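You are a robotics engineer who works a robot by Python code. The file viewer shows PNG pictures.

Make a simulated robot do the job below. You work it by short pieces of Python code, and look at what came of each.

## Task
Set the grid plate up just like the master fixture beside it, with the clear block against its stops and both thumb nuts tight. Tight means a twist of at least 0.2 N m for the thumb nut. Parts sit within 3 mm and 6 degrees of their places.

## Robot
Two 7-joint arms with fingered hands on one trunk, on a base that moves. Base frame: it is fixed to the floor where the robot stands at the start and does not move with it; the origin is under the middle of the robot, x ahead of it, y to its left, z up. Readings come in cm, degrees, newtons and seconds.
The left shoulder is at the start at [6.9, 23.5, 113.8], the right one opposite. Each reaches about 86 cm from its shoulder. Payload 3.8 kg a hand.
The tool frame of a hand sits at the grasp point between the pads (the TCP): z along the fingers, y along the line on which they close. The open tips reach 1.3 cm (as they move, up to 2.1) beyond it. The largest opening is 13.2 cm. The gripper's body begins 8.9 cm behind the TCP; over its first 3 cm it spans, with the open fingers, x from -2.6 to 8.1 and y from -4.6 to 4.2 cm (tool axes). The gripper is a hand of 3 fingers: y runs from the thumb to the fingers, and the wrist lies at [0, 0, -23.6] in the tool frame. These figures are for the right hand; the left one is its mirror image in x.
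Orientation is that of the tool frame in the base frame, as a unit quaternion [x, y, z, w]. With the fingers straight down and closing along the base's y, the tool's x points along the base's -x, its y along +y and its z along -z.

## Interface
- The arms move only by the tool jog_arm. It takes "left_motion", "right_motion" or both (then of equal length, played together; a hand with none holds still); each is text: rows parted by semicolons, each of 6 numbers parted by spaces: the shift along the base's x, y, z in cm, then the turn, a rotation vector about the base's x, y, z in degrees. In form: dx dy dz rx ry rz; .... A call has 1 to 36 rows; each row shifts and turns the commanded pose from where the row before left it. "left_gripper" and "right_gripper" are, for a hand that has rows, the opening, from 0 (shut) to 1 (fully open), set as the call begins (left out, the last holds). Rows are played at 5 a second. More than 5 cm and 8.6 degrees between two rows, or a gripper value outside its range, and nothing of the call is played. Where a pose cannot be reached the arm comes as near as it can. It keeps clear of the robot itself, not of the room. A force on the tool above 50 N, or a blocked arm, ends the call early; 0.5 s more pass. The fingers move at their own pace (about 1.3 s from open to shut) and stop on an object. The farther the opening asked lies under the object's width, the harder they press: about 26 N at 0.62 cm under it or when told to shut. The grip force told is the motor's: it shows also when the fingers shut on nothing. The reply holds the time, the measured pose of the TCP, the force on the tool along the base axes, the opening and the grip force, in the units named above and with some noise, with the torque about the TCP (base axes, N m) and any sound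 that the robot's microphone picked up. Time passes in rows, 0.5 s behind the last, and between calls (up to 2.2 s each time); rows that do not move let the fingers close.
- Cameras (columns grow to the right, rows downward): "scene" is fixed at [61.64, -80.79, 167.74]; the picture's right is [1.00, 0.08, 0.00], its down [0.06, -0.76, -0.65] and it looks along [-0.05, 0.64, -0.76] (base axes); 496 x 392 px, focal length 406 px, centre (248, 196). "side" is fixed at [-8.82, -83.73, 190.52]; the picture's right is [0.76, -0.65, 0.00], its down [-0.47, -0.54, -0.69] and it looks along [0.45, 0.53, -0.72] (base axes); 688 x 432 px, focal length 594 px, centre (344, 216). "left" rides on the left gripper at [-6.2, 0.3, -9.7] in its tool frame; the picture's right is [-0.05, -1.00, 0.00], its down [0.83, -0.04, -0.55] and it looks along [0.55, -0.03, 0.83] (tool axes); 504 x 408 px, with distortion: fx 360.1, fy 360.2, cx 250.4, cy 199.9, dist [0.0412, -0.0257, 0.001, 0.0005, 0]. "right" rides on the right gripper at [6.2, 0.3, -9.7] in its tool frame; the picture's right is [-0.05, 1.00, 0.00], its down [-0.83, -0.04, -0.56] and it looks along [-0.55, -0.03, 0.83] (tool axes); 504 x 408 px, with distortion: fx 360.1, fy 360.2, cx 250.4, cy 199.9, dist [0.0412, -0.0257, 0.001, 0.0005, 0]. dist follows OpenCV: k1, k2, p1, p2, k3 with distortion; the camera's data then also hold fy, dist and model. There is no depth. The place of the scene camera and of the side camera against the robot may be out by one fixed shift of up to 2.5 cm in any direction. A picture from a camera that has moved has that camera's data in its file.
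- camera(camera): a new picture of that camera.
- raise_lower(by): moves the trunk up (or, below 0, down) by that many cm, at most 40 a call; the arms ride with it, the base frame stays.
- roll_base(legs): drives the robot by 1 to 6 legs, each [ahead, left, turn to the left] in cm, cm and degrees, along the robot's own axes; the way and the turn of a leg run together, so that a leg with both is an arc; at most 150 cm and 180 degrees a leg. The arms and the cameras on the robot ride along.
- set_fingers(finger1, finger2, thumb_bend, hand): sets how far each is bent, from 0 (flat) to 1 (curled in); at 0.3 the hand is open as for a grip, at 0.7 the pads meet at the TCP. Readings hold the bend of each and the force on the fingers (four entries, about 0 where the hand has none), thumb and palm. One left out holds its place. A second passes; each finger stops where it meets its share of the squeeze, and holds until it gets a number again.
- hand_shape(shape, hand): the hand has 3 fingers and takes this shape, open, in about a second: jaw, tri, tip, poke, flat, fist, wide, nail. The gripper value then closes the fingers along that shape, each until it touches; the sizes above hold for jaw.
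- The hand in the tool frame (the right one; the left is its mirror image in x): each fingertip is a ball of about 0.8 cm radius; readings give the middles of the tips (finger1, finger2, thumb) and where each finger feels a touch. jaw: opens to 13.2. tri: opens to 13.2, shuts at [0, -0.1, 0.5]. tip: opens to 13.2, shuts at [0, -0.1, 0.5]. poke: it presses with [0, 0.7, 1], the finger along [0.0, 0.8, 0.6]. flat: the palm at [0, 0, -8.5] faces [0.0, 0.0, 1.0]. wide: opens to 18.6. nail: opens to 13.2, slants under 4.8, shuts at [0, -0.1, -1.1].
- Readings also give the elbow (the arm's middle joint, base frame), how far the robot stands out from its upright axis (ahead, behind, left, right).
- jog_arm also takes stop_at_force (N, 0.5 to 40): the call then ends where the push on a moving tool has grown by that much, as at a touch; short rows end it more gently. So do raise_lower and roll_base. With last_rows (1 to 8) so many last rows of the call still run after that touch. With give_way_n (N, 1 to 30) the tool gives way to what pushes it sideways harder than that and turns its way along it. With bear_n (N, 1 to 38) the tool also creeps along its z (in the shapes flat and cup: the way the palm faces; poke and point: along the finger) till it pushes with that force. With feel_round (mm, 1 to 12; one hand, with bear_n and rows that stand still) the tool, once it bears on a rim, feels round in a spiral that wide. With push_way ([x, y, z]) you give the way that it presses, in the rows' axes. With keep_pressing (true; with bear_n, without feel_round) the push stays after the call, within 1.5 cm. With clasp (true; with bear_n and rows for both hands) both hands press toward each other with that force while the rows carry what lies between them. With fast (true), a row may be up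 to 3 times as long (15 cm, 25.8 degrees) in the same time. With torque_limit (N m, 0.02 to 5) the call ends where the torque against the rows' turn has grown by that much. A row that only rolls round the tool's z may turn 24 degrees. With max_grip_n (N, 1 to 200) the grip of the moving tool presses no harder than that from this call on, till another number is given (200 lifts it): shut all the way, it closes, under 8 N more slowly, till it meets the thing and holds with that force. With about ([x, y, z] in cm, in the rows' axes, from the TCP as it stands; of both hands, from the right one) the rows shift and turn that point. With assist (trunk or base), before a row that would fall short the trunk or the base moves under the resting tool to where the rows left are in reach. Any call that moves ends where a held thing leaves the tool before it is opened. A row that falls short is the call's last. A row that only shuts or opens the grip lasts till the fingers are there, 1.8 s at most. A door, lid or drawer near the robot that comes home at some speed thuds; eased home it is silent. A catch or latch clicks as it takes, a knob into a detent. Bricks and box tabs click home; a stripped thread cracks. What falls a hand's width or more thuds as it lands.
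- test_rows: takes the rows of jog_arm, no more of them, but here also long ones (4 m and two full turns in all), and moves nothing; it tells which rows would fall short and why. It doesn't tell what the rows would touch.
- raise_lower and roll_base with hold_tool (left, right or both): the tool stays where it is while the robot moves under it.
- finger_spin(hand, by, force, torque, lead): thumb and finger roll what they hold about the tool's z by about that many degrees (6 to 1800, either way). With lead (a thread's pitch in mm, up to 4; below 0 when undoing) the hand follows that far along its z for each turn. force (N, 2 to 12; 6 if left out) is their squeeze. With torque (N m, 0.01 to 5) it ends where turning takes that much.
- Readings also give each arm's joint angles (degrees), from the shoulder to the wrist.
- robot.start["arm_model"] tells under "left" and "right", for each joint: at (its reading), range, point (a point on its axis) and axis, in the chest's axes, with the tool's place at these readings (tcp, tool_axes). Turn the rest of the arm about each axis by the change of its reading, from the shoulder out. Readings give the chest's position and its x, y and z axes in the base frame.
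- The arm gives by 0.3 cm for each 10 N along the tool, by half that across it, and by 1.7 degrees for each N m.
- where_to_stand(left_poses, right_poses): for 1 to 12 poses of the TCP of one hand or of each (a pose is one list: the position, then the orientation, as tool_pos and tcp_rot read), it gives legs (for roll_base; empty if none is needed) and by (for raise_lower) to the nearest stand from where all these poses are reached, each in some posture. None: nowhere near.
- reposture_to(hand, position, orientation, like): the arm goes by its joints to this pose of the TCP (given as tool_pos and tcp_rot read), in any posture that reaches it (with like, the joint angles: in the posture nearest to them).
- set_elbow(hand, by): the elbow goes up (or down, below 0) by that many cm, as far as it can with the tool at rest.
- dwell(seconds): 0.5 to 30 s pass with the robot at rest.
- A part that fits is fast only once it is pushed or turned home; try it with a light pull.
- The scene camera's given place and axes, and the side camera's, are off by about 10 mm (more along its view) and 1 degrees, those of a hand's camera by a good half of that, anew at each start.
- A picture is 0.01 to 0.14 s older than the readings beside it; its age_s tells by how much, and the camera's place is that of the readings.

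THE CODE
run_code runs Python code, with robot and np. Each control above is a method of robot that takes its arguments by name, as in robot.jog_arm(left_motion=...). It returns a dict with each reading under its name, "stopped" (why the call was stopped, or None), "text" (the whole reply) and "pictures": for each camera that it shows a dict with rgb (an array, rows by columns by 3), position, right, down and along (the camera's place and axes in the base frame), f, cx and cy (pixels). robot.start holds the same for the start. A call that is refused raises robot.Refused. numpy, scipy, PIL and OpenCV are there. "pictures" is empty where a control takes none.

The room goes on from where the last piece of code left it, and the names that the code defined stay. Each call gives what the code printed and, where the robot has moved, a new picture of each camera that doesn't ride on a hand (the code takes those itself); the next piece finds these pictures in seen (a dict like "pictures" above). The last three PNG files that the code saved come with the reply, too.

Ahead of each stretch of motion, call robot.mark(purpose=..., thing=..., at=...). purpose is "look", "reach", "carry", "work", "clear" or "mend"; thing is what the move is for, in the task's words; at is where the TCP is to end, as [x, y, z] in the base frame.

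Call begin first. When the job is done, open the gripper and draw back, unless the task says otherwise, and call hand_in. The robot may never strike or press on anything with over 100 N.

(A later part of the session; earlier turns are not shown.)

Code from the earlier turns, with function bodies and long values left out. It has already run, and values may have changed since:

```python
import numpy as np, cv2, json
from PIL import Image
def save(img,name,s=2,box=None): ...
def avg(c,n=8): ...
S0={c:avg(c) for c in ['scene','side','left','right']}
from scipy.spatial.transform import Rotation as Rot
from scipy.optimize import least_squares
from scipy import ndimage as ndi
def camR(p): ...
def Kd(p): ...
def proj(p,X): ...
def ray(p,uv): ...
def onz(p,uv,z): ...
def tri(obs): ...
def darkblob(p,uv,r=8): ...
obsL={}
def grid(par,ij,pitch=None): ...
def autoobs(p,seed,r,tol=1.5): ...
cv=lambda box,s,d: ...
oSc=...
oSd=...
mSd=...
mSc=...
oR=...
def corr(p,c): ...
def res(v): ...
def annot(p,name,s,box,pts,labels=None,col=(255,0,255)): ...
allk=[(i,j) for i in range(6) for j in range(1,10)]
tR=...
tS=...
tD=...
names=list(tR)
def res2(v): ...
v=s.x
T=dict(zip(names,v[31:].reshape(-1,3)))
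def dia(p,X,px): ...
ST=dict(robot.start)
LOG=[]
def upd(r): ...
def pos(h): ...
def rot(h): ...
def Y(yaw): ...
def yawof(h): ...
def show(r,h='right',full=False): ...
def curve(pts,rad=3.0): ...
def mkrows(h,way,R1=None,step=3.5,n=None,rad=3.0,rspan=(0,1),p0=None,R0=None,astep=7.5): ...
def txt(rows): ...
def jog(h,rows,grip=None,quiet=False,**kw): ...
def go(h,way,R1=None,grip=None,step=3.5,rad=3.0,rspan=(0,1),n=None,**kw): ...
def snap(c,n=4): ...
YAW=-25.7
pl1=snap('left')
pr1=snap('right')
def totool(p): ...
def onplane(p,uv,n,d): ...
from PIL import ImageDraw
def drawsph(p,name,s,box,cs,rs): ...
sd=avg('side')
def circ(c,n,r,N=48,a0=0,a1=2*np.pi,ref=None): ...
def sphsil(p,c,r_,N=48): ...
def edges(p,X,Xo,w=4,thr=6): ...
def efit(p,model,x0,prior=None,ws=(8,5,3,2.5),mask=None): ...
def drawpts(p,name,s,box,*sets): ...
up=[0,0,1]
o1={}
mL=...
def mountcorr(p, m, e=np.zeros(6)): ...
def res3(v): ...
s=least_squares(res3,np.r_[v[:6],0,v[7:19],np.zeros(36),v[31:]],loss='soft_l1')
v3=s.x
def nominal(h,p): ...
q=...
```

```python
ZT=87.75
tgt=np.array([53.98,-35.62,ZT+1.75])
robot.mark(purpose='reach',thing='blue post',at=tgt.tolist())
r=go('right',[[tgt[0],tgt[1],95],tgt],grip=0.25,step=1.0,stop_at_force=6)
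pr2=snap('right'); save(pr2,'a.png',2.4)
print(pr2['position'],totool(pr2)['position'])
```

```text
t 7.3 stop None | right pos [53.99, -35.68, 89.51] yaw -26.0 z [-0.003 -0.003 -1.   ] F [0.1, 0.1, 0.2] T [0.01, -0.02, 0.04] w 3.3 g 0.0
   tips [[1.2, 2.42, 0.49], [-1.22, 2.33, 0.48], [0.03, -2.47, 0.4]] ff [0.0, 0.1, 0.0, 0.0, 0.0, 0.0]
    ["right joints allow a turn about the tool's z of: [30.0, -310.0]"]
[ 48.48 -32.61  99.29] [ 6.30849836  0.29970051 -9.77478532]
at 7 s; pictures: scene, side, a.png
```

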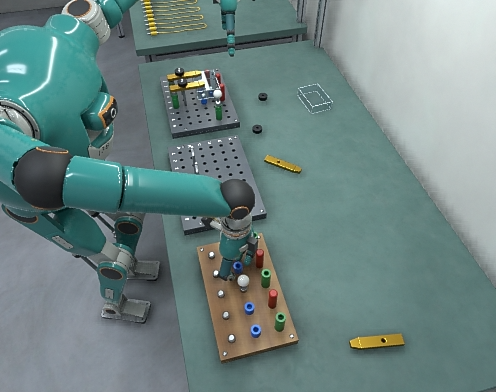

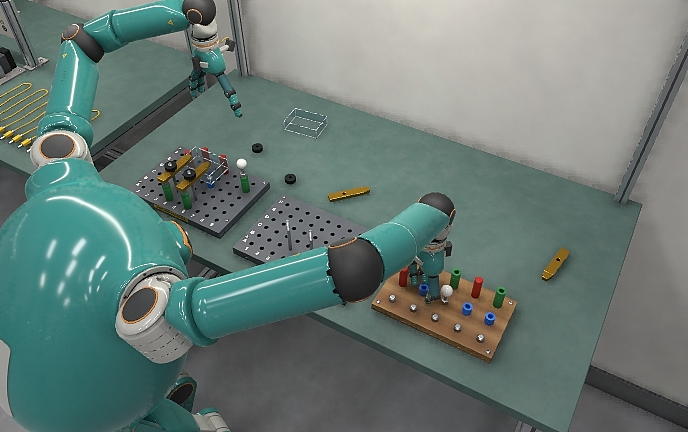

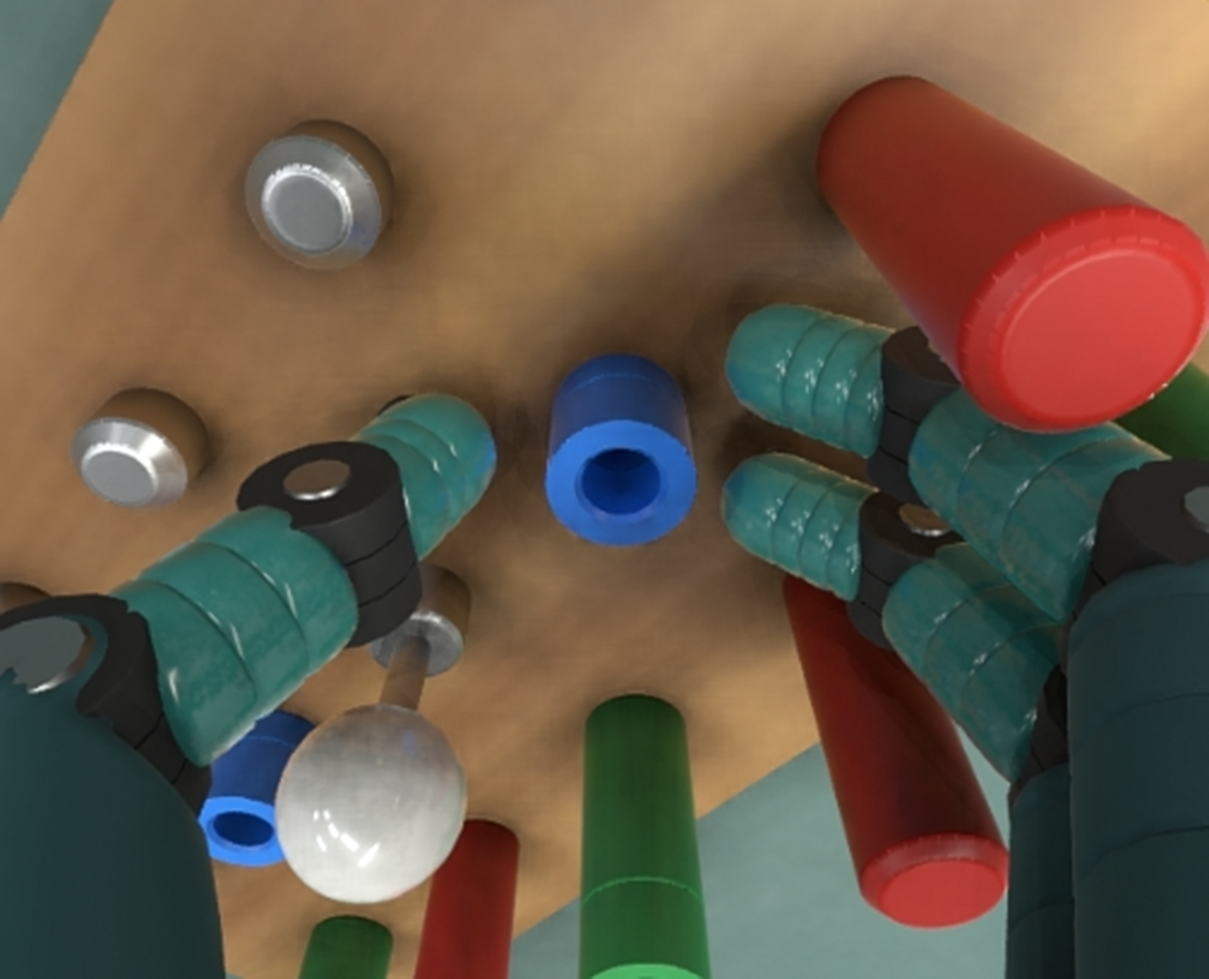

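```python
QR=totool(pr1)
def toolcam(p):
    q=dict(p); q.pop('_f',None); Q=QR if p['cam']=='right' else QL
    for k in ['position','right','down','along']: q[k]=Q[k]
    return q
def axis(x): 
    n=np.array([x[3],x[4],1.]); return n/np.linalg.norm(n)
def cylmodel(p,r_,h,top_ch=0.0,sides=(0.15,0.9),hole=None):
    # x: top centre (3), tilt (2); the axis points along +z (tool frame: from top toward the foot)
    def m(x):
        c=np.array(x[:3]); n=axis(x); w=p['position']-c; w=w-n*(w@n); D=np.linalg.norm(w); w/=D; e=np.cross(n,w)
        out=[circ(c+n*top_ch,n,r_,40,ref=w) if top_ch==0 else circ(c+n*top_ch,n,r_,20,np.pi*.55,np.pi*1.45,ref=w)]
        a=np.arccos(min(r_/D,1))
        out.append(circ(c+n*h,n,r_,16,-a*.9,a*.9,ref=w))
        for sg in (1,-1):
            d=np.cos(a)*w+sg*np.sin(a)*e; t=np.linspace(sides[0]*h,sides[1]*h,max(6,int(h*5)))[:,None]
            out.append((c+n*t+d*r_,c+n*t+d*(r_+.02)))
        return out
    return m
q=toolcam(pr2); x,I=efit(q,cylmodel(q,1.0,2.0),[0,.1,-.25,0,0],prior=np.array([1,1,1,.05,.05]),ws=(5,3,2.5)); print(x.round(3),I['n'],I['inl'],I['med'])
r=jog('right',np.zeros((1,6)),grip=0,max_grip_n=18)
pr3=snap('right'); q=toolcam(pr3); x,I=efit(q,cylmodel(q,1.0,2.0),x,prior=np.array([1,1,1,.05,.05]),ws=(5,3,2.5)); print(x.round(3),I['n'],I['inl'],I['med'])
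drawpts(q,'a.png',5,(150,100,370,260),I['u'],I['e'])
```

```text
[-0.087  0.096 -0.18  -0.011  0.003] 75 74 0.18
t 8.8 stop None | right pos [53.96, -35.73, 89.55] yaw -26.0 z [-0.003 -0.003 -1.   ] F [0.7, -0.5, 0.4] T [-0.05, -0.01, 0.02] w 1.13 g 12.9
   tips [[1.18, 1.28, 0.52], [-1.22, 1.47, 0.47], [-0.03, -1.14, 0.39]] ff [3.3, 3.9, 0.0, 0.1, 8.1, 0.0]
    ['left_mean force: [-0.08, 0.02, 0.0]', 'right_mean force: [-0.11, -0.24, 0.22]', 'right_touch: [[0.7, 0.89, 0.47], [-0.81, 0.94, 0.46], [-0.01, -0.61, 0.4]]', "right joints allow a turn about the tool's z of: [30.0, -310.0]"]
[-0.149  0.187 -0.075 -0.02   0.011] 37 26 0.48
at 9 s; pictures: scene, side, a.png
```

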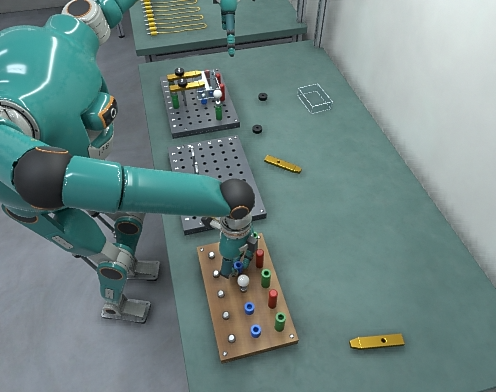

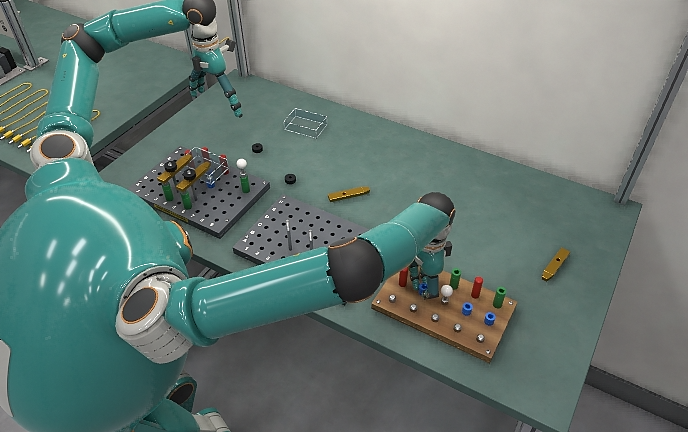

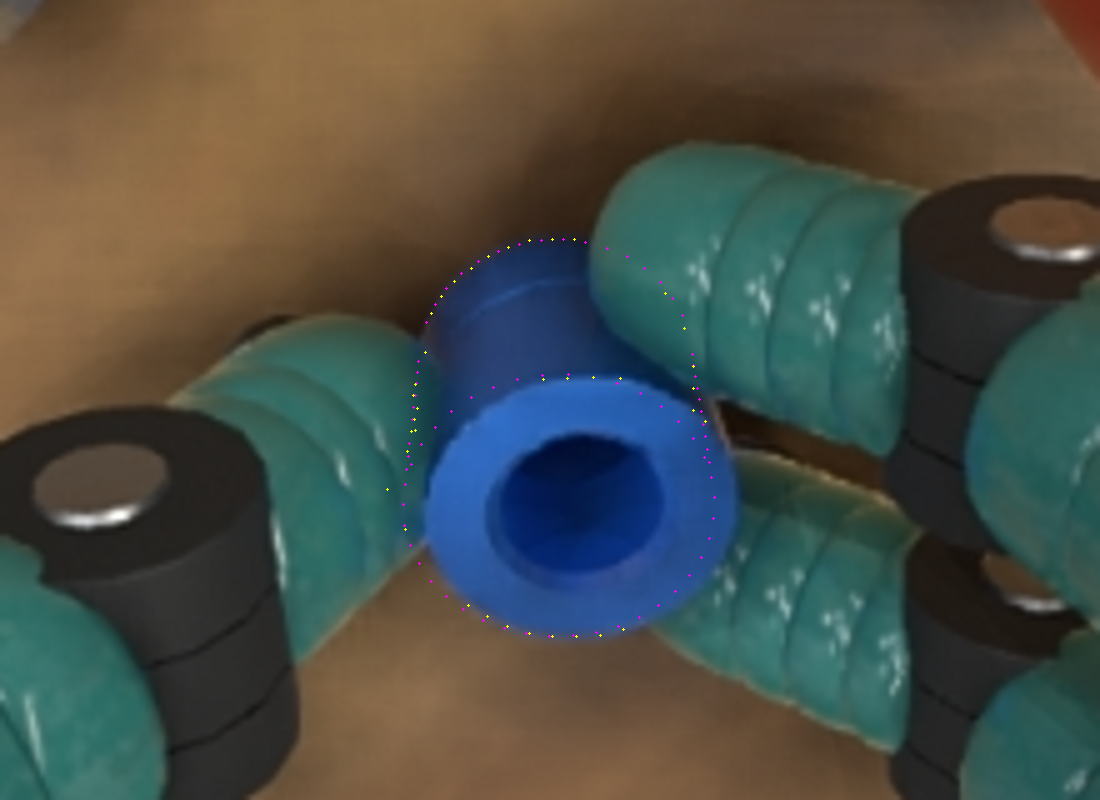

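```python
def multifit(q,model,x0,prior,span=.3,ws=(5,3,2.5)):
    best=None
    for dx in (-span/2,0,span/2):
        for dy in (-span,-span/2,0,span/2,span):
            xi=np.array(x0,float); xi[0]+=dx; xi[1]+=dy
            try: x,I=efit(q,model,xi,prior=prior,ws=ws)
            except Exception as ex: continue
            if best is None or I['inl']>best[1]['inl']: best=(x,I)
    return best
PRI=np.array([1,1,.2,.1,.1])
x,I=multifit(q,cylmodel(q,1.0,2.0),[-.08,.2,-.18,0,0],PRI); print(x.round(3),I['n'],I['inl'],I['med'])
drawpts(q,'a.png',5,(150,100,370,260),I['u'],I['e'])
```

```text
[-0.11   0.339 -0.168 -0.006 -0.062] 68 59 0.18
at 9 s; pictures: a.png
```

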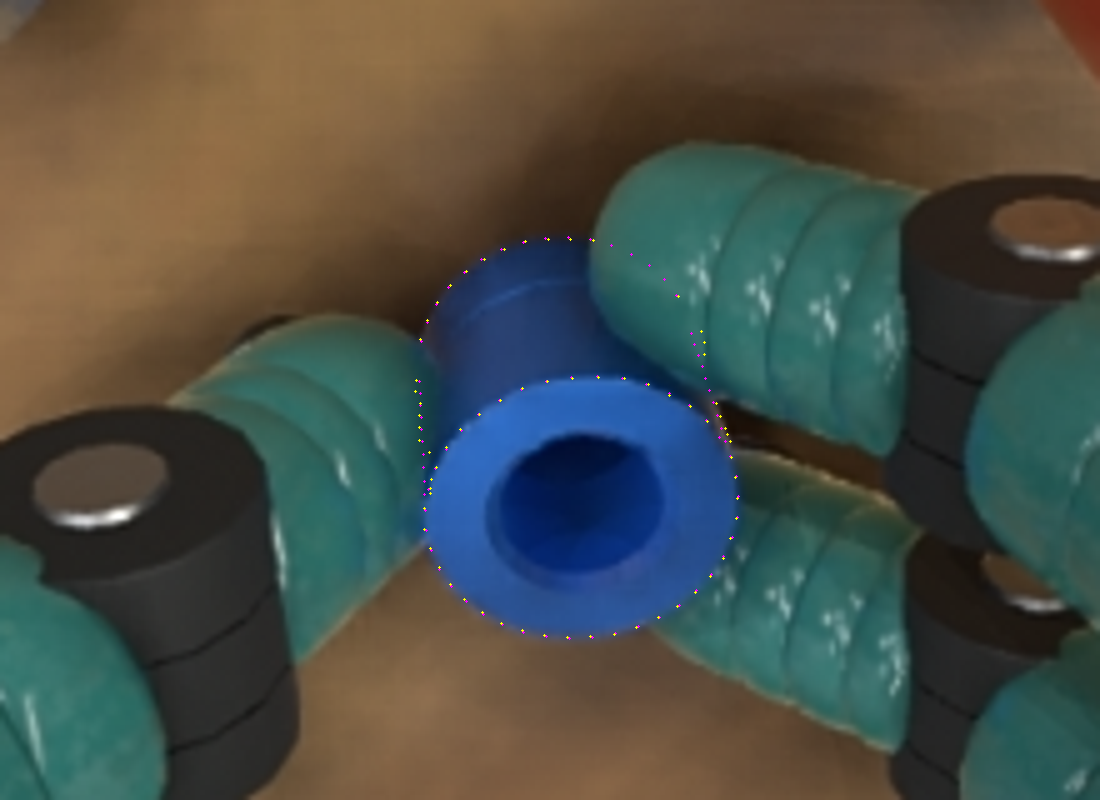

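```python
PL=[*v3[:4],3.0]; MS=[v3[4],v3[5],v3[2],v3[3],3.0]
T=dict(zip(names,v3[55:].reshape(-1,3)))
def hole(n): return grid(PL,[('ABCDEF'.index(n[0]),int(n[1]))])[0]
Rw=Y(YAW)
h_=hole('D6'); tgt=h_-Rw.apply([-.1,.2,0])+[-.1,-.25,0]; tgt[2]=92.3
robot.mark(purpose='carry',thing='blue post',at=[tgt[0],tgt[1],89.7])
p0=pos('right')
rows=np.vstack([[[0,0,.5,0,0,0],[0,0,.8,0,0,0]],mkrows('right',[[p0[0],p0[1],99],[tgt[0],tgt[1],99],tgt],p0=p0+[0,0,1.3],step=3.0,rad=3)])
r=jog('right',rows)
pr4=snap('right'); q=toolcam(pr4)
x,I=multifit(q,cylmodel(q,1.0,2.0),x,PRI); print(x.round(3),I['n'],I['inl'],I['med'])
drawpts(q,'a.png',2.4,(0,0,504,408),I['u'],I['e'],proj(pr4,grid(PL,allk)))
```

```text
t 11.7 stop None | right pos [50.41, -23.56, 98.91] yaw -25.7 z [ 0.001  0.006 -1.   ] F [0.1, 0.0, 0.3] T [-0.03, -0.03, 0.04] w 1.09 g 12.6
   tips [[1.22, 1.19, 0.42], [-1.15, 1.39, 0.47], [-0.03, -1.14, 0.39]] ff [5.8, 6.0, 0.0, 0.0, 10.7, 0.0]
    ['right_touch: [[0.8, 0.82, 0.47], [-0.8, 0.99, 0.44], [0.0, -0.6, 0.45]]', 'right hand out of reach, approached as far as the arm can: row 10 (row 10: joint 1, 2 at its end (1 is at the shoulder); short by 1.1 cm and 0.0 degrees)', "right joints allow a turn about the tool's z of: [10.0, -330.0]"]
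[-0.142  0.378 -0.131  0.025 -0.051] 67 60 0.18
at 12 s; pictures: scene, side, a.png
```

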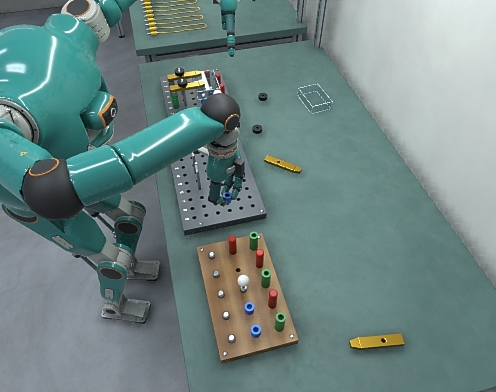

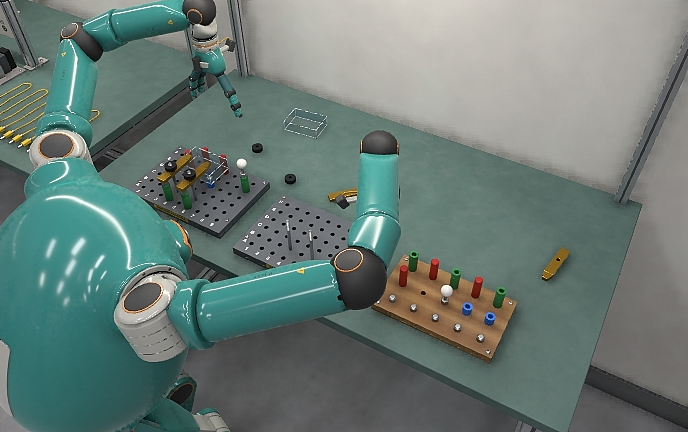

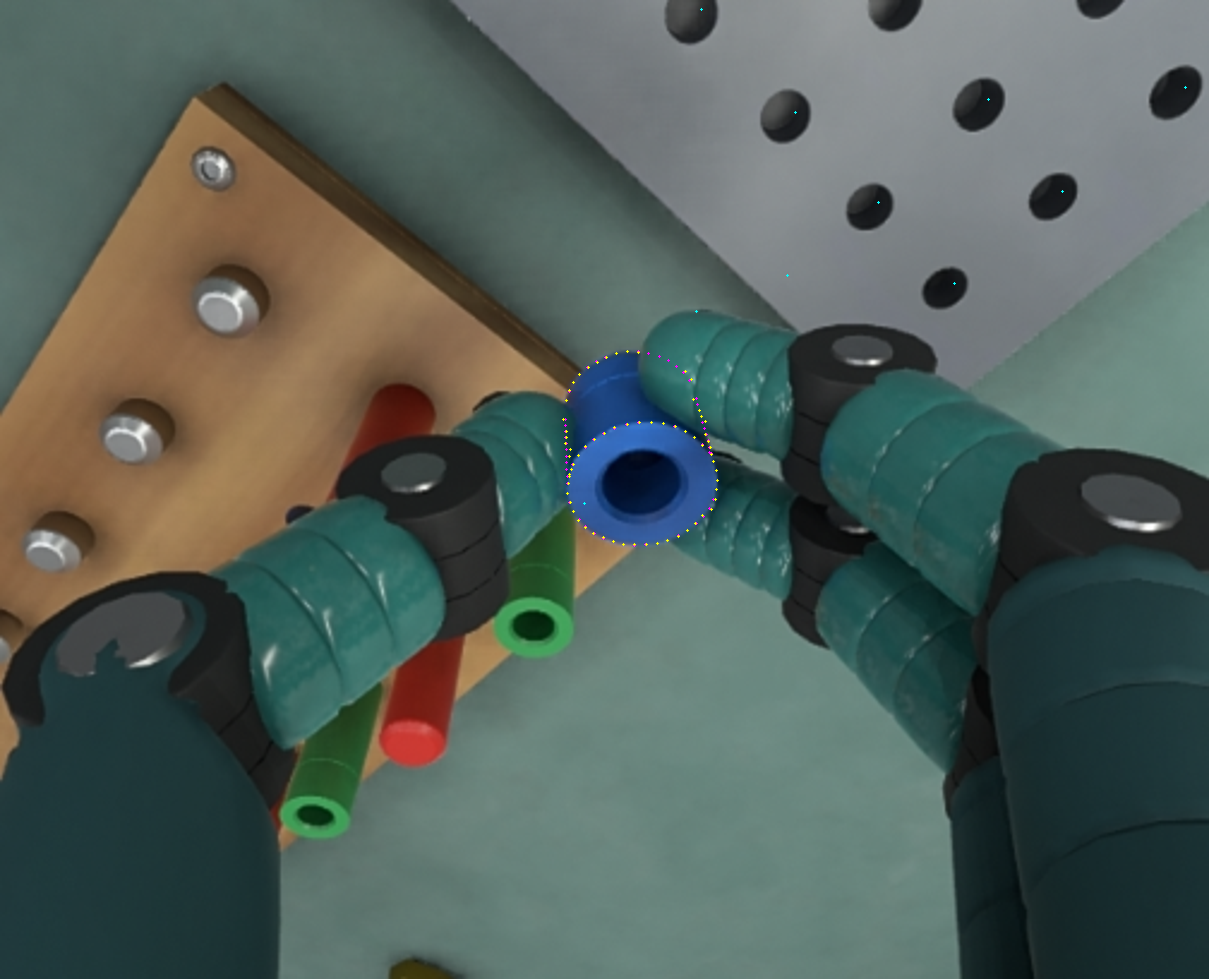

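```python
print(LOG[-1]['text'])
AM=robot.start['arm_model']
def fk(h,qd,chest=None):
    m=AM[h]; R=np.eye(3); t=np.zeros(3); el=None; pts=[]
    for i in range(7):
        a=np.array(m['axis'][i]); a=a/np.linalg.norm(a); p=np.array(m['point'][i])
        pts.append(R@p+t)
        Ri=Rot.from_rotvec(a*np.radians(qd[i]-m['at'][i])).as_matrix()
        t=t+R@(p-Ri@p); R=R@Ri
    cp,ca=(np.array(ST['chest position']),np.array(ST['chest axes']).T) if chest is None else chest
    return cp+ca@(R@np.array(m['tcp'])+t), ca@R@np.array(m['tool_axes']).T, cp+np.array(pts)@ca.T
print(fk('right',ST['right_joint angles'])[:2],pos('right'))
def ik(h,p,R,q0,chest=None,wq=.002):
    lo,hi=np.array(AM[h]['range']).T
    def f(q):
        pp,RR,_=fk(h,q,chest); return np.r_[pp-p,Rot.from_matrix(RR@R.as_matrix().T).as_rotvec(degrees=True)*.5,(q-q0)*wq]
    s=least_squares(f,np.clip(q0,lo+.01,hi-.01),bounds=(lo,hi)); return s.x,np.linalg.norm(s.fun[:6])
rng=np.random.default_rng(0); lo,hi=np.array(AM['right']['range']).T
for P_ in [[47.5,-10.5,92.3],[50.4,-23.5,99]]:
    sol=[]
    for k in range(60):
        q_,e=ik('right',np.array(P_),Y(YAW),rng.uniform(lo,hi),wq=1e-4)
        if e<.05: sol.append(np.r_[q_,fk('right',q_)[2][3],np.minimum(q_-lo,hi-q_).min()])
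    sol=np.array(sol); sol=sol[np.argsort(sol[:,9])]; print(P_); np.set_printoptions(suppress=True,linewidth=160); print(sol.round(0))
```

```text
t: 11.7
left_tool_pos: [45.93, 29.19, 108.07]
left_tcp_rot: [-0.085, 0.996, 0.001, 0.0]
left_contact_force: [-0.1, -0.1, 0.0]
left_torque: [0.01, 0.01, 0.03]
left_gripper_width: 13.21
left_grip_force: 0.0
left_shape: jaw
left_bend: [0.3, 0.3, 0.3]
left_finger forces: [0.0, 0.0, 0.0, 0.0, 0.0, 0.0]
left_fingertips: [[-1.17, 7.44, 0.49], [1.25, 7.37, 0.46], [0.0, -7.59, 0.38]]
left_joint angles: [110.8, 83.5, -63.9, 103.0, -70.8, 104.9, -31.6]
left_elbow: [25.04, 48.64, 123.02]
right_tool_pos: [50.41, -23.56, 98.91]
right_tcp_rot: [0.222, 0.975, 0.003, 0.0]
right_contact_force: [0.1, 0.0, 0.3]
right_torque: [-0.03, -0.03, 0.04]
right_gripper_width: 1.09
right_grip_force: 12.6
right_shape: jaw
right_bend: [0.68, 0.66, 0.68]
right_finger forces: [5.8, 6.0, 0.0, 0.0, 10.7, 0.0]
right_fingertips: [[1.22, 1.19, 0.42], [-1.15, 1.39, 0.47], [-0.03, -1.14, 0.39]]
right_touch: [[0.8, 0.82, 0.47], [-0.8, 0.99, 0.44], [0.0, -0.6, 0.45]]
right_joint angles: [-65.7, 146.5, 97.4, 89.1, -75.3, 89.4, 161.5]
right_elbow: [27.63, -42.96, 122.0]
right hand out of reach, approached as far as the arm can: row 10 (row 10: joint 1, 2 at its end (1 is at the shoulder); short by 1.1 cm and 0.0 degrees)
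right joints allow a turn about the tool's z of: [10.0, -330.0]
trunk travel left (down, up): [-42.5, 5.7]
robot x, y, heading: [-0.23, -0.26, -0.1]
stands out: [55.6, 28.0, 55.6, 50.5]
chest position: [2.31, -0.02, 112.88]
chest axes: [[0.9394, -0.0001, -0.3429], [0.0, 1.0, -0.0002], [0.3429, 0.0002, 0.9394]]
(array([ 50.47478555, -23.62487326,  98.98738148]), array([[-9.01527160e-01,  4.32689281e-01,  2.88793069e-03],
       [ 4.32697303e-01,  9.01506605e-01,  6.95010623e-03],
       [ 4.13385820e-04,  7.50166099e-03, -9.99955749e-01]])) [ 50.41 -23.56  98.91]
[47.5, -10.5, 92.3]
[[  82.   41.  -40.  104.   76. -115.    6.   36.  -35.  104.    0.]
 [  82.   41.  -40.  104.   76. -115.    6.   36.  -35.  104.    0.]
 [  82.   41.  -40.  104.   76. -115.    6.   36.  -35.  104.    0.]
 [  82.   41.  -40.  104.   76. -115.    6.   36.  -35.  104.    0.]
 [  82.   41.  -40.  104.   76. -115.    6.   36.  -35.  104.    0.]
 [  82.   41.  -40.  104.   76. -115.    6.   36.  -35.  104.    0.]
 [  82.   41.  -40.  104.   76. -115.    6.   36.  -35.  104.    0.]
 [  90.   48.  -53.  104.  -96.  104. -172.   36.  -37.  109.    0.]
 [  90.   48.  -53.  104.  -96.  104. -172.   36.  -37.  109.    0.]
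 [  90.   48.  -53.  104.  -96.  104. -172.   36.  -37.  109.    0.]
 [  96.   52.  -63.  104.  -91.   96. -172.   36.  -38.  113.    0.]
 [ 102.   54.  -71.  104.   93.  -90.    8.   36.  -38.  116.   25.]
 [ 107.   55.  -77.  104.  -84.   86. -172.   36.  -38.  117.    0.]
 [ 107.   55.  -77.  104.  -84.   86. -172.   36.  -38.  117.    0.]
 [ 107.   55.  -77.  104.  -84.   86. -172.   36.  -38.  117.    0.]
 [ 107.   55.  -77.  104.  -84.   86. -172.   36.  -38.  117.    0.]
 [ 114.   56.  -86.  105.  100.  -80.    7.   35.  -37.  121.   35.]
 [ 137.   52. -119.  104.  117.  -59.   -0.   34.  -33.  130.   28.]
 [ 146.   46. -132.  104.  -51.   50.  172.   32.  -29.  134.    0.]
 [ 155.   36. -147.  103.  -31.   41.  157.   31.  -24.  137.    0.]
 [ 155.   36. -147.  103.  -31.   41.  157.   31.  -24.  137.    0.]
 [ 155.   36. -147.  103.  -31.   41.  157.   31.  -24.  137.    0.]]
[50.4, -23.5, 99]
[[  84.   60.  -36.   99.   86. -115.  -10.   32.  -44.  110.    0.]
 [  84.   60.  -36.   99.   86. -115.  -10.   32.  -44.  110.    0.]
 [  84.   60.  -36.   99.   86. -115.  -10.   32.  -44.  110.    0.]
 [  84.   60.  -36.   99.   86. -115.  -10.   32.  -44.  110.    0.]
 [  84.   60.  -36.   99.   86. -115.  -10.   32.  -44.  110.    0.]
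 [  84.   60.  -36.   99.   86. -115.  -10.   32.  -44.  110.    0.]
 [  84.   60.  -36.   99.  -94.  115.  170.   32.  -44.  110.    0.]
 [  84.   60.  -36.   99.  -94.  115.  170.   32.  -44.  110.    0.]
 [ 112.  -21.   80.  100.  -85. -115. -118.   32.   -3.  110.    0.]
 [ 112.  -21.   80.  100.  -85. -115. -118.   32.   -3.  110.    0.]
 [ 112.  -21.   80.  100.   95.  115.   62.   32.   -3.  110.    0.]
 [ 112.  -21.   80.  100.   95.  115.   62.   32.   -3.  110.    0.]
 [ 112.  -21.   80.  100.   95.  115.   62.   32.   -3.  110.    0.]
 [ 112.  -21.   80.  100.   95.  115.   62.   32.   -3.  110.    0.]
 [ 122.  -22.   93.  100.   89.  106.   62.   31.   -2.  114.    1.]
 [  93.   67.  -51.  100.  -86.  104.  170.   31.  -45.  115.    2.]
 [  95.   68.  -54.  100.  -85.  103.  170.   31.  -45.  116.    2.]
 [ 127.  -21.  100.  100.   86.  102.   62.   31.   -2.  116.    2.]
 [ 110.   73.  -76.  100.  -77.   91.  168.   30.  -45.  121.    4.]
 [ 110.   73.  -77.  100.  103.  -91.  -12.   30.  -45.  121.   24.]
 [ 143.  -15.  124.  100.   74.   86.   65.   29.   -2.  124.    8.]
 [ 121.   74.  -91.  100.  108.  -84.  -14.   29.  -44.  125.   31.]
 [ 121.   74.  -92.  100.  -72.   84.  166.   29.  -44.  125.    6.]
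 [ -53.  147.   80.   89.  -67.   82.  159.   27.  -42.  125.    0.]
 [ -53.  147.   80.   89.  -67.   82.  159.   27.  -42.  125.    0.]
 [ -53.  147.   80.   89.  -67.   82.  159.   27.  -42.  125.    0.]
 [ -53.  147.   80.   89.  -67.   82.  159.   27.  -42.  125.    0.]
 [ -53.  147.   80.   89.  -67.   82.  159.   27.  -42.  125.    0.]
 [ -53.  147.   80.   89.  113.  -82.  -21.   27.  -42.  125.    0.]
 [ -53.  147.   80.   89.  113.  -82.  -21.   27.  -42.  125.    0.]
 [ 147.  -13.  130.  100.   70.   81.   66.   29.   -3.  126.   10.]
 [ 157.   -2.  147.   99. -123.  -68. -107.   28.   -6.  132.    0.]
 [ 157.   -2.  147.   99. -123.  -68. -107.   28.   -6.  132.    0.]
 [ 157.   -2.  147.   99.   57.   68.   73.   28.   -6.  132.    0.]
 [ 157.   59. -147.   99.  -43.   58.  148.   27.  -36.  137.    0.]]
at 12 s; pictures: none, as the robot has not moved
```

```python
qn=np.array(ST['right_joint angles'])
for zz in (105,108,111):
    P1=np.array([50.4,-25,zz])
    print(robot.test_rows(right_motion=txt(mkrows('right',[P1])))['text'].split('\n')[0])
    qa,e=ik('right',P1,Y(YAW),qn); print(qa.round(0),e)
    for like in ([115,65,-85,100,-78,88,120],[135,65,-112,100,-65,70,120]):
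        qb,e=ik('right',np.array([48,-12,zz]),Y(30),np.array(like,float)); print('  ',qb.round(0),e)
        print('  ',[fk('right',qa+(qb-qa)*t)[0].round(0).tolist() for t in np.linspace(0,1,9)])
for P_,yw in [([47.5,-10.5,89.5],19.3),([36.9,-7.4,92.5],19.3),([38.9,-13,92.5],19.3),([38,-10,101],19.3),([63.8,-47.8,92],64.3),([47.8,-32,89],19.3),([54.4,-51,89],19.3),([78,-50,87],100),([50,-25,102],40)]:
    qb,e=ik('right',np.array(P_),Y(yw),np.array([115,65,-85,100,-78,88,120.])); print(P_,yw,qb.round(0),round(e,2),fk('right',qb)[2][3].round(0))
```

```text
every row is in reach
[-60. 146. 100.  85. -73.  97. 159.] 0.0001574797931905489
   [124.  60. -80.  98. -69.  93. 126.] 0.00014926599917658388
   [[50.0, -25.0, 105.0], [50.0, -35.0, 112.0], [47.0, -44.0, 115.0], [44.0, -49.0, 113.0], [45.0, -48.0, 108.0], [48.0, -41.0, 103.0], [50.0, -29.0, 102.0], [50.0, -19.0, 103.0], [48.0, -12.0, 105.0]]
   [ 142.   59. -106.   98.  -57.   79.  119.] 0.00019000030902229442
   [[50.0, -25.0, 105.0], [50.0, -35.0, 112.0], [47.0, -44.0, 114.0], [45.0, -48.0, 111.0], [47.0, -45.0, 106.0], [50.0, -35.0, 103.0], [51.0, -23.0, 102.0], [49.0, -14.0, 103.0], [48.0, -12.0, 105.0]]
every row is in reach
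[-58. 146. 101.  82. -71. 101. 158.] 0.0002535235863677516
   [126.  60. -79.  96. -67.  96. 125.] 0.00020564105330529624
   [[50.0, -25.0, 108.0], [49.0, -35.0, 115.0], [46.0, -44.0, 118.0], [43.0, -49.0, 115.0], [44.0, -48.0, 110.0], [47.0, -41.0, 106.0], [50.0, -30.0, 105.0], [50.0, -19.0, 106.0], [48.0, -12.0, 108.0]]
   [ 144.   59. -105.   96.  -55.   83.  117.] 0.0002682788233084995
   [[50.0, -25.0, 108.0], [49.0, -35.0, 115.0], [46.0, -44.0, 117.0], [45.0, -48.0, 114.0], [46.0, -45.0, 109.0], [49.0, -36.0, 105.0], [51.0, -24.0, 105.0], [49.0, -15.0, 106.0], [48.0, -12.0, 108.0]]
right hand would fall short: row 6 (row 6: joint 2 at its end (1 is at the shoulder); short by 1.1 cm and 0.0 degrees; another posture of the arm reaches the last pose; with assist the robot looks for a place from which the rows are in reach)
[-48. 147.  90.  78. -65. 101. 155.] 0.06431332415942036
   [129.  59. -78.  92. -65. 100. 124.] 0.0002781043678990598
   [[50.0, -25.0, 111.0], [49.0, -36.0, 118.0], [45.0, -44.0, 120.0], [43.0, -49.0, 117.0], [44.0, -48.0, 112.0], [48.0, -40.0, 108.0], [50.0, -30.0, 107.0], [50.0, -19.0, 109.0], [48.0, -12.0, 111.0]]
   [ 146.   59. -104.   92.  -53.   87.  116.] 0.0003561850903157864
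   [[50.0, -25.0, 111.0], [49.0, -36.0, 118.0], [46.0, -44.0, 119.0], [44.0, -48.0, 116.0], [46.0, -45.0, 111.0], [50.0, -36.0, 108.0], [51.0, -24.0, 107.0], [50.0, -15.0, 109.0], [48.0, -12.0, 111.0]]
[47.5, -10.5, 89.5] 19.3 [110.  55. -87. 105. -83.  78. 143.] 0.0 [ 36. -37. 119.]
[36.9, -7.4, 92.5] 19.3 [115.  55. -84. 125. -81.  79. 164.] 0.0 [ 35. -37. 121.]
[38.9, -13, 92.5] 19.3 [113.  65. -85. 125. -81.  79. 154.] 0.0 [ 33. -42. 121.]
[38, -10, 101] 19.3 [124.  63. -81. 122. -69.  85. 155.] 0.0 [ 32. -39. 126.]
[63.8, -47.8, 92] 64.3 [103.  57. -84.  24. -78.  89.  15.] 0.01 [ 35. -39. 115.]
[47.8, -32, 89] 19.3 [104.  84. -89. 107. -82.  75. 114.] 0.0 [ 25. -50. 120.]
[54.4, -51, 89] 19.3 [ 97.  83. -88.  67. -75.  78.  75.] 0.0 [ 25. -50. 118.]
[78, -50, 87] 100 [100.  47. -86.  11. -76.  72. -25.] 10.6 [ 37. -35. 112.]
[50, -25, 102] 40 [116.  76. -81.  99. -73.  92.  99.] 0.0 [ 28. -46. 124.]
at 12 s; pictures: scene, side
```

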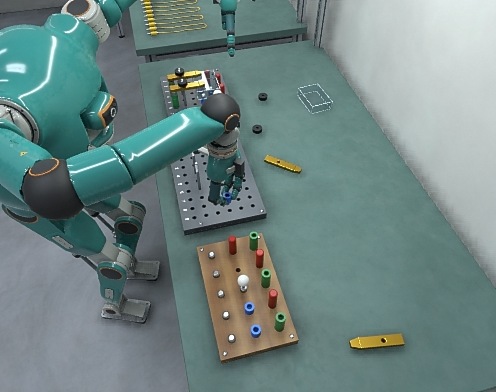

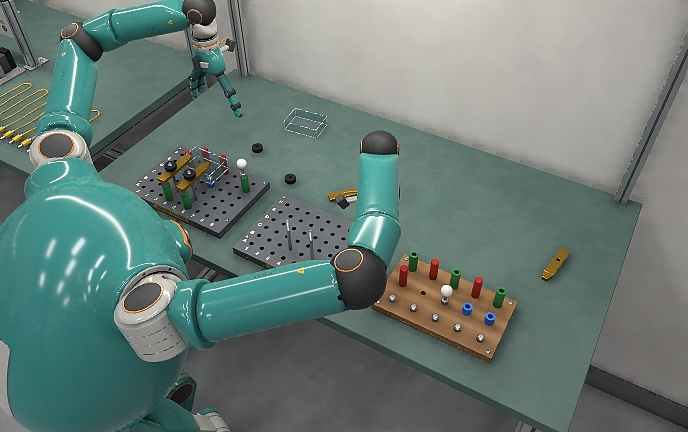

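```python
robot.mark(purpose='mend',thing='blue post',at=[47.5,-13,104])
r=go('right',[[50.4,-24.5,104]],step=2.5)
qb,e=ik('right',np.array([47.5,-13,104]),Y(35),np.array([130,62,-92,100,-65,85,120.]))
try:
    r=upd(robot.reposture_to(hand='right',position=[47.5,-13,104],orientation=Y(35).as_quat().tolist(),like=qb.round(1).tolist())); show(r); print(r['right_joint angles'],r['right_elbow'])
except robot.Refused as ex: print('refused',ex)
pr5=snap('right'); q=toolcam(pr5)
x,I=multifit(q,cylmodel(q,1.0,2.0),x,PRI); print(x.round(3),I['n'],I['inl'],I['med'])
drawpts(q,'a.png',2.4,(0,0,504,408),I['u'],I['e'],proj(pr5,grid(PL,allk)))
```

```text
t 13.0 stop None | right pos [50.48, -24.52, 103.89] yaw -25.7 z [ 0.004  0.007 -1.   ] F [0.2, 0.9, -1.0] T [-0.02, 0.0, 0.01] w 1.09 g 12.2
   tips [[1.22, 1.19, 0.42], [-1.15, 1.39, 0.47], [-0.03, -1.14, 0.39]] ff [5.8, 6.4, 0.0, 0.0, 10.8, 0.1]
    ['right_touch: [[0.83, 0.7, 0.45], [-0.81, 1.03, 0.45], [-0.03, -0.57, 0.38]]', "right joints allow a turn about the tool's z of: [10.0, -330.0]"]
refused it found no way there; nothing moved
[-0.14   0.371 -0.132  0.023 -0.044] 66 60 0.16
at 13 s; pictures: scene, side, a.png
```

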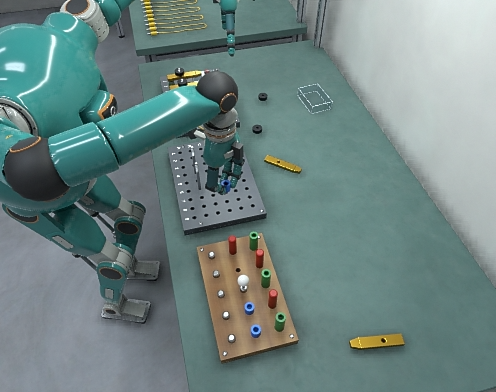

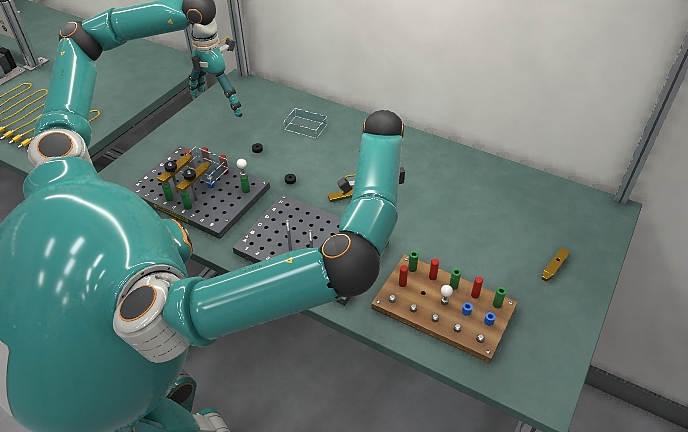

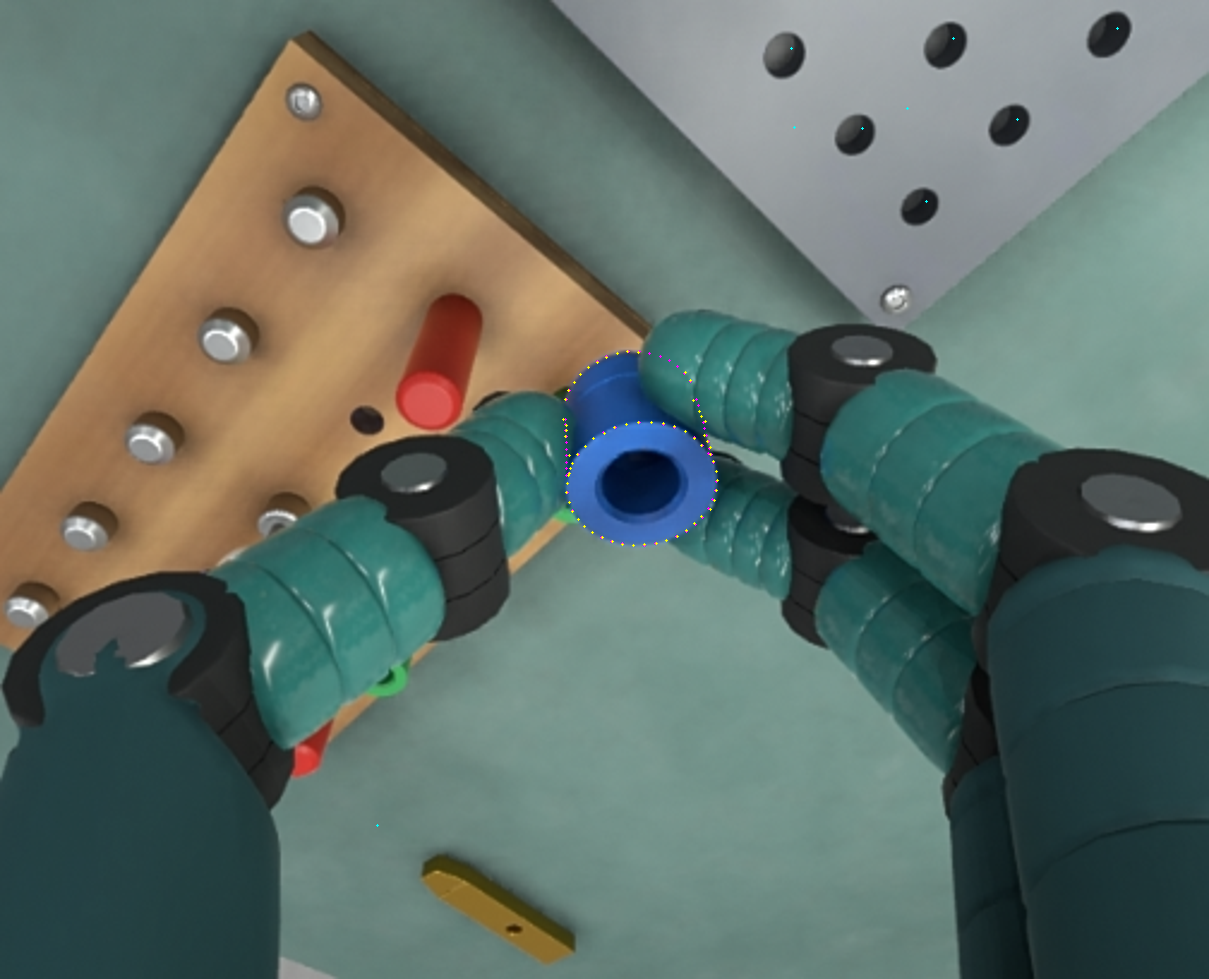

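```python
qa=np.array(ST['right_joint angles']); pa=fk('right',qa)[0]
def segd(P,a,b):
    t=np.clip((P-a)@(b-a)/max((b-a)@(b-a),1e-9),0,1); return np.linalg.norm(P-a-t[:,None]*(b-a),axis=1)
cand=[]
for xx in (42,47,52):
  for yy in (-14,-22,-30,-36):
    for like in ([95,65,-55,100,-88,100,120],[120,65,-85,100,-75,88,120],[140,65,-115,100,-60,70,120],[155,55,-140,100,-45,55,110]):
        qb,e=ik('right',np.array([xx,yy,104]),Y(35),np.array(like,float))
        P_=np.array([fk('right',qa+(qb-qa)*t)[0] for t in np.linspace(0,1,21)])
        cand.append((segd(P_,P_[0],P_[-1]).max(),P_[:,2].min(),xx,yy,e,qb))
for c in sorted(cand,key=lambda c:c[0])[:25]: print(round(c[0],1),round(c[1],1),c[2:4],round(c[4],2),c[5].round(0))
```

```text
13.9 103.8 (42, -36) 0.0 [ 90.  96. -50. 111. -73. 101.  96.]
15.4 103.8 (42, -36) 0.0 [119.  99. -84. 112. -70.  94.  94.]
16.4 98.9 (47, -36) 0.0 [ 163.   82. -147.   99.  -56.   74.   80.]
16.7 101.5 (42, -36) 0.0 [ 170.   92. -147.  110.  -63.   80.   87.]
16.8 103.3 (42, -36) 0.0 [ 145.   98. -116.  111.  -68.   88.   91.]
17.3 103.7 (47, -36) 0.0 [ 91.  87. -50. 100. -78. 105.  93.]
17.5 103.2 (47, -36) 0.0 [118.  91. -85. 100. -71.  94.  90.]
17.7 101.8 (47, -36) 0.0 [ 143.   90. -117.  100.  -65.   85.   86.]
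17.8 103.8 (42, -30) 0.0 [ 92.  88. -48. 114. -73. 104. 108.]
18.4 96.3 (52, -36) 0.0 [ 155.   73. -144.   87.  -49.   74.   73.]
18.7 103.6 (42, -30) 0.0 [120.  92. -83. 115. -69.  93. 104.]
19.2 100.6 (42, -30) 0.0 [ 170.   82. -147.  114.  -57.   72.   93.]
19.6 102.8 (42, -30) 0.0 [ 147.   91. -116.  115.  -65.   84.  100.]
19.6 98.5 (47, -30) 0.0 [ 163.   74. -146.  103.  -51.   70.   86.]
20.0 99.8 (52, -36) 0.0 [ 139.   81. -117.   87.  -63.   84.   80.]
20.7 101.9 (52, -36) 0.0 [117.  83. -85.  88. -73.  95.  85.]
20.9 101.4 (47, -30) 0.0 [ 144.   83. -116.  104.  -63.   82.   95.]
21.0 101.7 (42, -14) 0.0 [ 165.   57. -136.  113.  -43.   61.  107.]
21.0 102.9 (47, -30) 0.0 [119.  85. -84. 104. -70.  93.  99.]
21.4 103.3 (47, -30) 0.0 [ 94.  80. -50. 103. -78. 106. 103.]
21.8 102.8 (52, -36) 0.0 [ 95.  79. -52.  87. -84. 107.  87.]
21.9 96.5 (52, -30) 0.0 [ 155.   68. -142.   90.  -47.   71.   80.]
22.2 102.8 (42, -14) 0.0 [ 147.   66. -111.  114.  -57.   74.  119.]
22.3 100.6 (42, -22) 0.0 [ 168.   69. -143.  115.  -49.   65.  101.]
22.5 100.1 (47, -14) 0.0 [ 159.   54. -134.  102.  -42.   64.  102.]
at 13 s; pictures: none, as the robot has not moved
```

```python
P1=np.array([43,-33,104.]); qb,e=ik('right',P1,Y(35),np.array([116,92,-80,112,-70,94,100.]))
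robot.mark(purpose='mend',thing='blue post',at=P1.tolist())
try:
    r=upd(robot.reposture_to(hand='right',position=P1.tolist(),orientation=Y(35).as_quat().tolist(),like=qb.round(1).tolist())); show(r); print(r['right_joint angles'],r['right_elbow'])
except robot.Refused as ex: print('refused',ex)
pr5=snap('right'); q=toolcam(pr5)
x,I=multifit(q,cylmodel(q,1.0,2.0),x,PRI); print(x.round(3),I['n'],I['inl'],I['med'])
drawpts(q,'a.png',2.4,(0,0,504,408),I['u'],I['e'],proj(pr5,grid(PL,allk)))
```

```text
refused it found no way there; nothing moved
[-0.139  0.371 -0.135  0.024 -0.042] 65 60 0.15
at 13 s; pictures: scene, side, a.png
```

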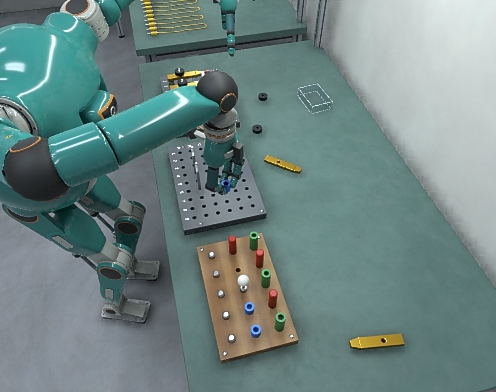

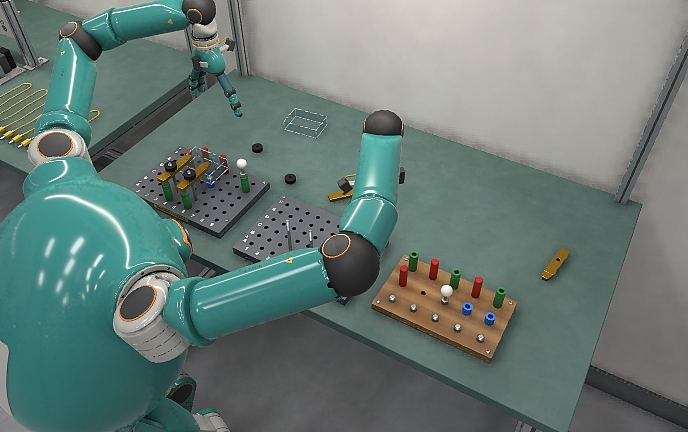

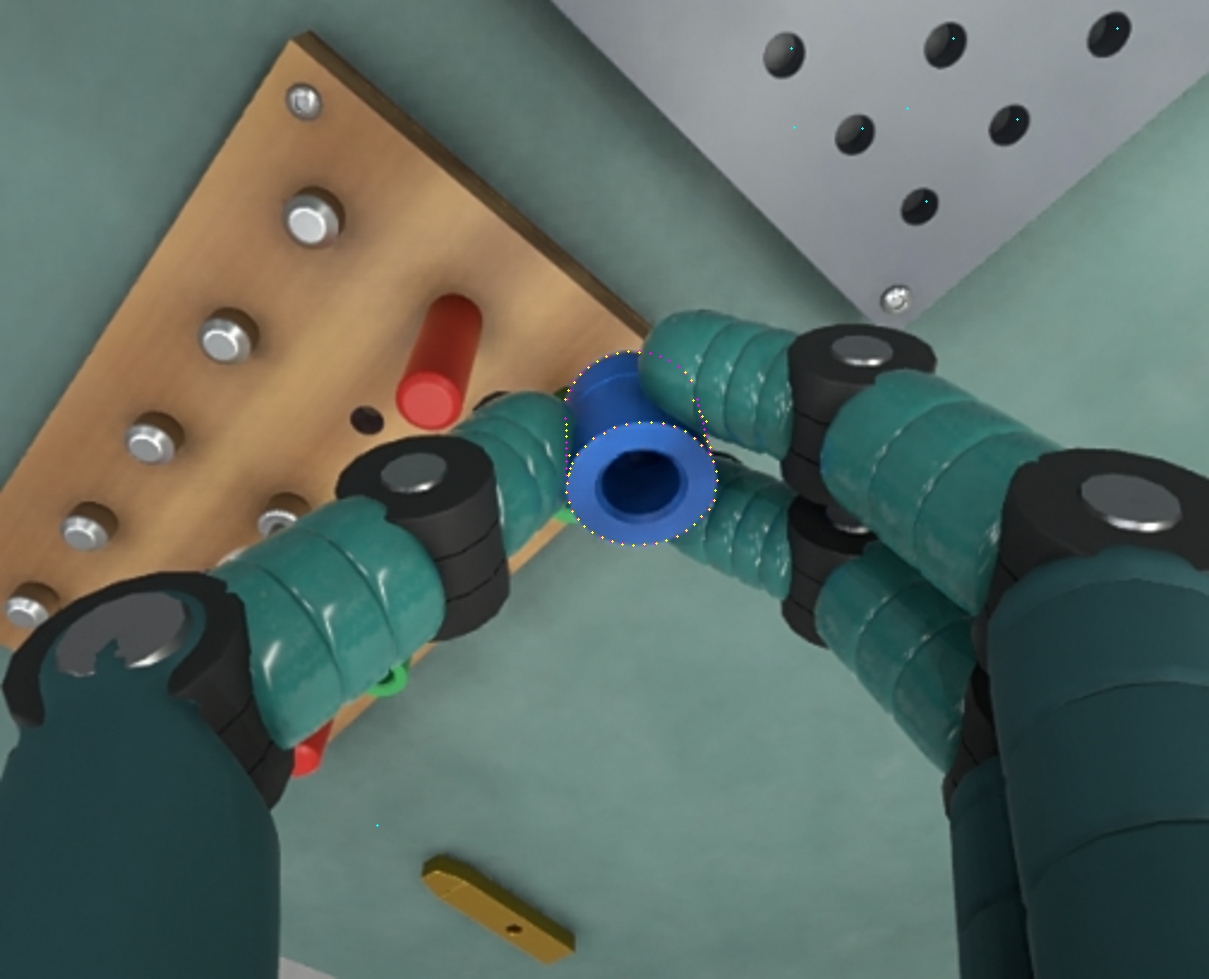

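```python
D6=np.array([47.6,-10.4,92.3])
def tr(h,way,R1=None,**kw):
    rows=mkrows(h,way,R1,**kw); t=robot.test_rows(**{h+'_motion':txt(rows)})['text']; return len(rows),'\n'.join(l for l in t.split('\n') if 'fingertips at' not in l)
for yw in (35,64,110,154):
    print(yw,tr('right',[[47.6,-10.4,101],D6],Y(yw),step=4.5,astep=8.4))
for via in ([40,-36,104],[35,-40,104],[30,-40,100],[33,-48,104],[25,-45,100]):
    print(via,tr('right',[via,[47.6,-10.4,102],D6],Y(35),step=4.5,rad=4))
poses=[[*p,*Y(yw).as_quat()] for p,yw in [([47.5,-10.5,89.5],35),([36.9,-7.4,92.5],30),([63.8,-47.8,92],64),([47.8,-32,89],19),([54.4,-51,89],19)]]
print(robot.where_to_stand(right_poses=poses)['text'])
```

```text
35 (10, 'right hand would fall short: row 2, 3, 4, 5, 6, 9 (row 2: joint 2 at its end (1 is at the shoulder); short by 1.5 cm and 4.0 degrees; another posture of the arm reaches the last pose; with assist the robot looks for a place from which the rows are in reach)')
64 (13, 'right hand would fall short: row 2, 3, 4, 5, 6, 7, 8, 9, 13 (row 2: joint 2 at its end (1 is at the shoulder); short by 0.7 cm and 3.0 degrees; another posture of the arm reaches the last pose; with assist the robot looks for a place from which the rows are in reach)')
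110 (19, 'right hand would fall short: row 3, 4, 5, 6, 7, 8, 9, 10, 11, 12, 13, 19 (row 3: joint 2 at its end (1 is at the shoulder); short by 1.3 cm and 7.0 degrees; another posture of the arm reaches the last pose; with assist the robot looks for a place from which the rows are in reach)')
154 (24, 'right hand would fall short: row 3, 4, 5, 6, 7, 8, 9, 10, 11, 12, 13, 14, 15, 17, 20, 22 (row 3: joint 2 at its end (1 is at the shoulder); short by 0.6 cm and 3.0 degrees; another posture of the arm reaches the last pose; with assist the robot looks for a place from which the rows are in reach)')
[40, -36, 104] (13, 'right hand would fall short: row 9, 10, 11 (row 9: joint 2 at its end (1 is at the shoulder); short by 3.9 cm and 5.0 degrees; another posture of the arm reaches the last pose; with assist the robot looks for a place from which the rows are in reach)')
[35, -40, 104] (16, 'right hand would fall short: row 12, 13, 14 (row 12: joint 2 at its end (1 is at the shoulder); short by 3.9 cm and 4.0 degrees; another posture of the arm reaches the last pose; with assist the robot looks for a place from which the rows are in reach)')
[30, -40, 100] (17, 'right hand would fall short: row 13, 14, 15, 17 (row 13: joint 2 at its end (1 is at the shoulder); short by 3.2 cm and 3.0 degrees; another posture of the arm reaches the last pose; with assist the robot looks for a place from which the rows are in reach)')
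[33, -48, 104] (19, 'right hand would fall short: row 15, 16, 17, 18 (row 15: joint 2 at its end (1 is at the shoulder); short by 3.3 cm and 3.0 degrees; another posture of the arm reaches the last pose; with assist the robot looks for a place from which the rows are in reach)')
[25, -45, 100] (20, 'right hand would fall short: row 16, 17, 18, 19 (row 16: joint 2 at its end (1 is at the shoulder); short by 2.9 cm and 2.0 degrees; another posture of the arm reaches the last pose; with assist the robot looks for a place from which the rows are in reach)')
legs: [[7.5, -7.5, 0.0], [0.0, 0.0, 15.0]]
by: 0.0
at 13 s; pictures: scene, side
```

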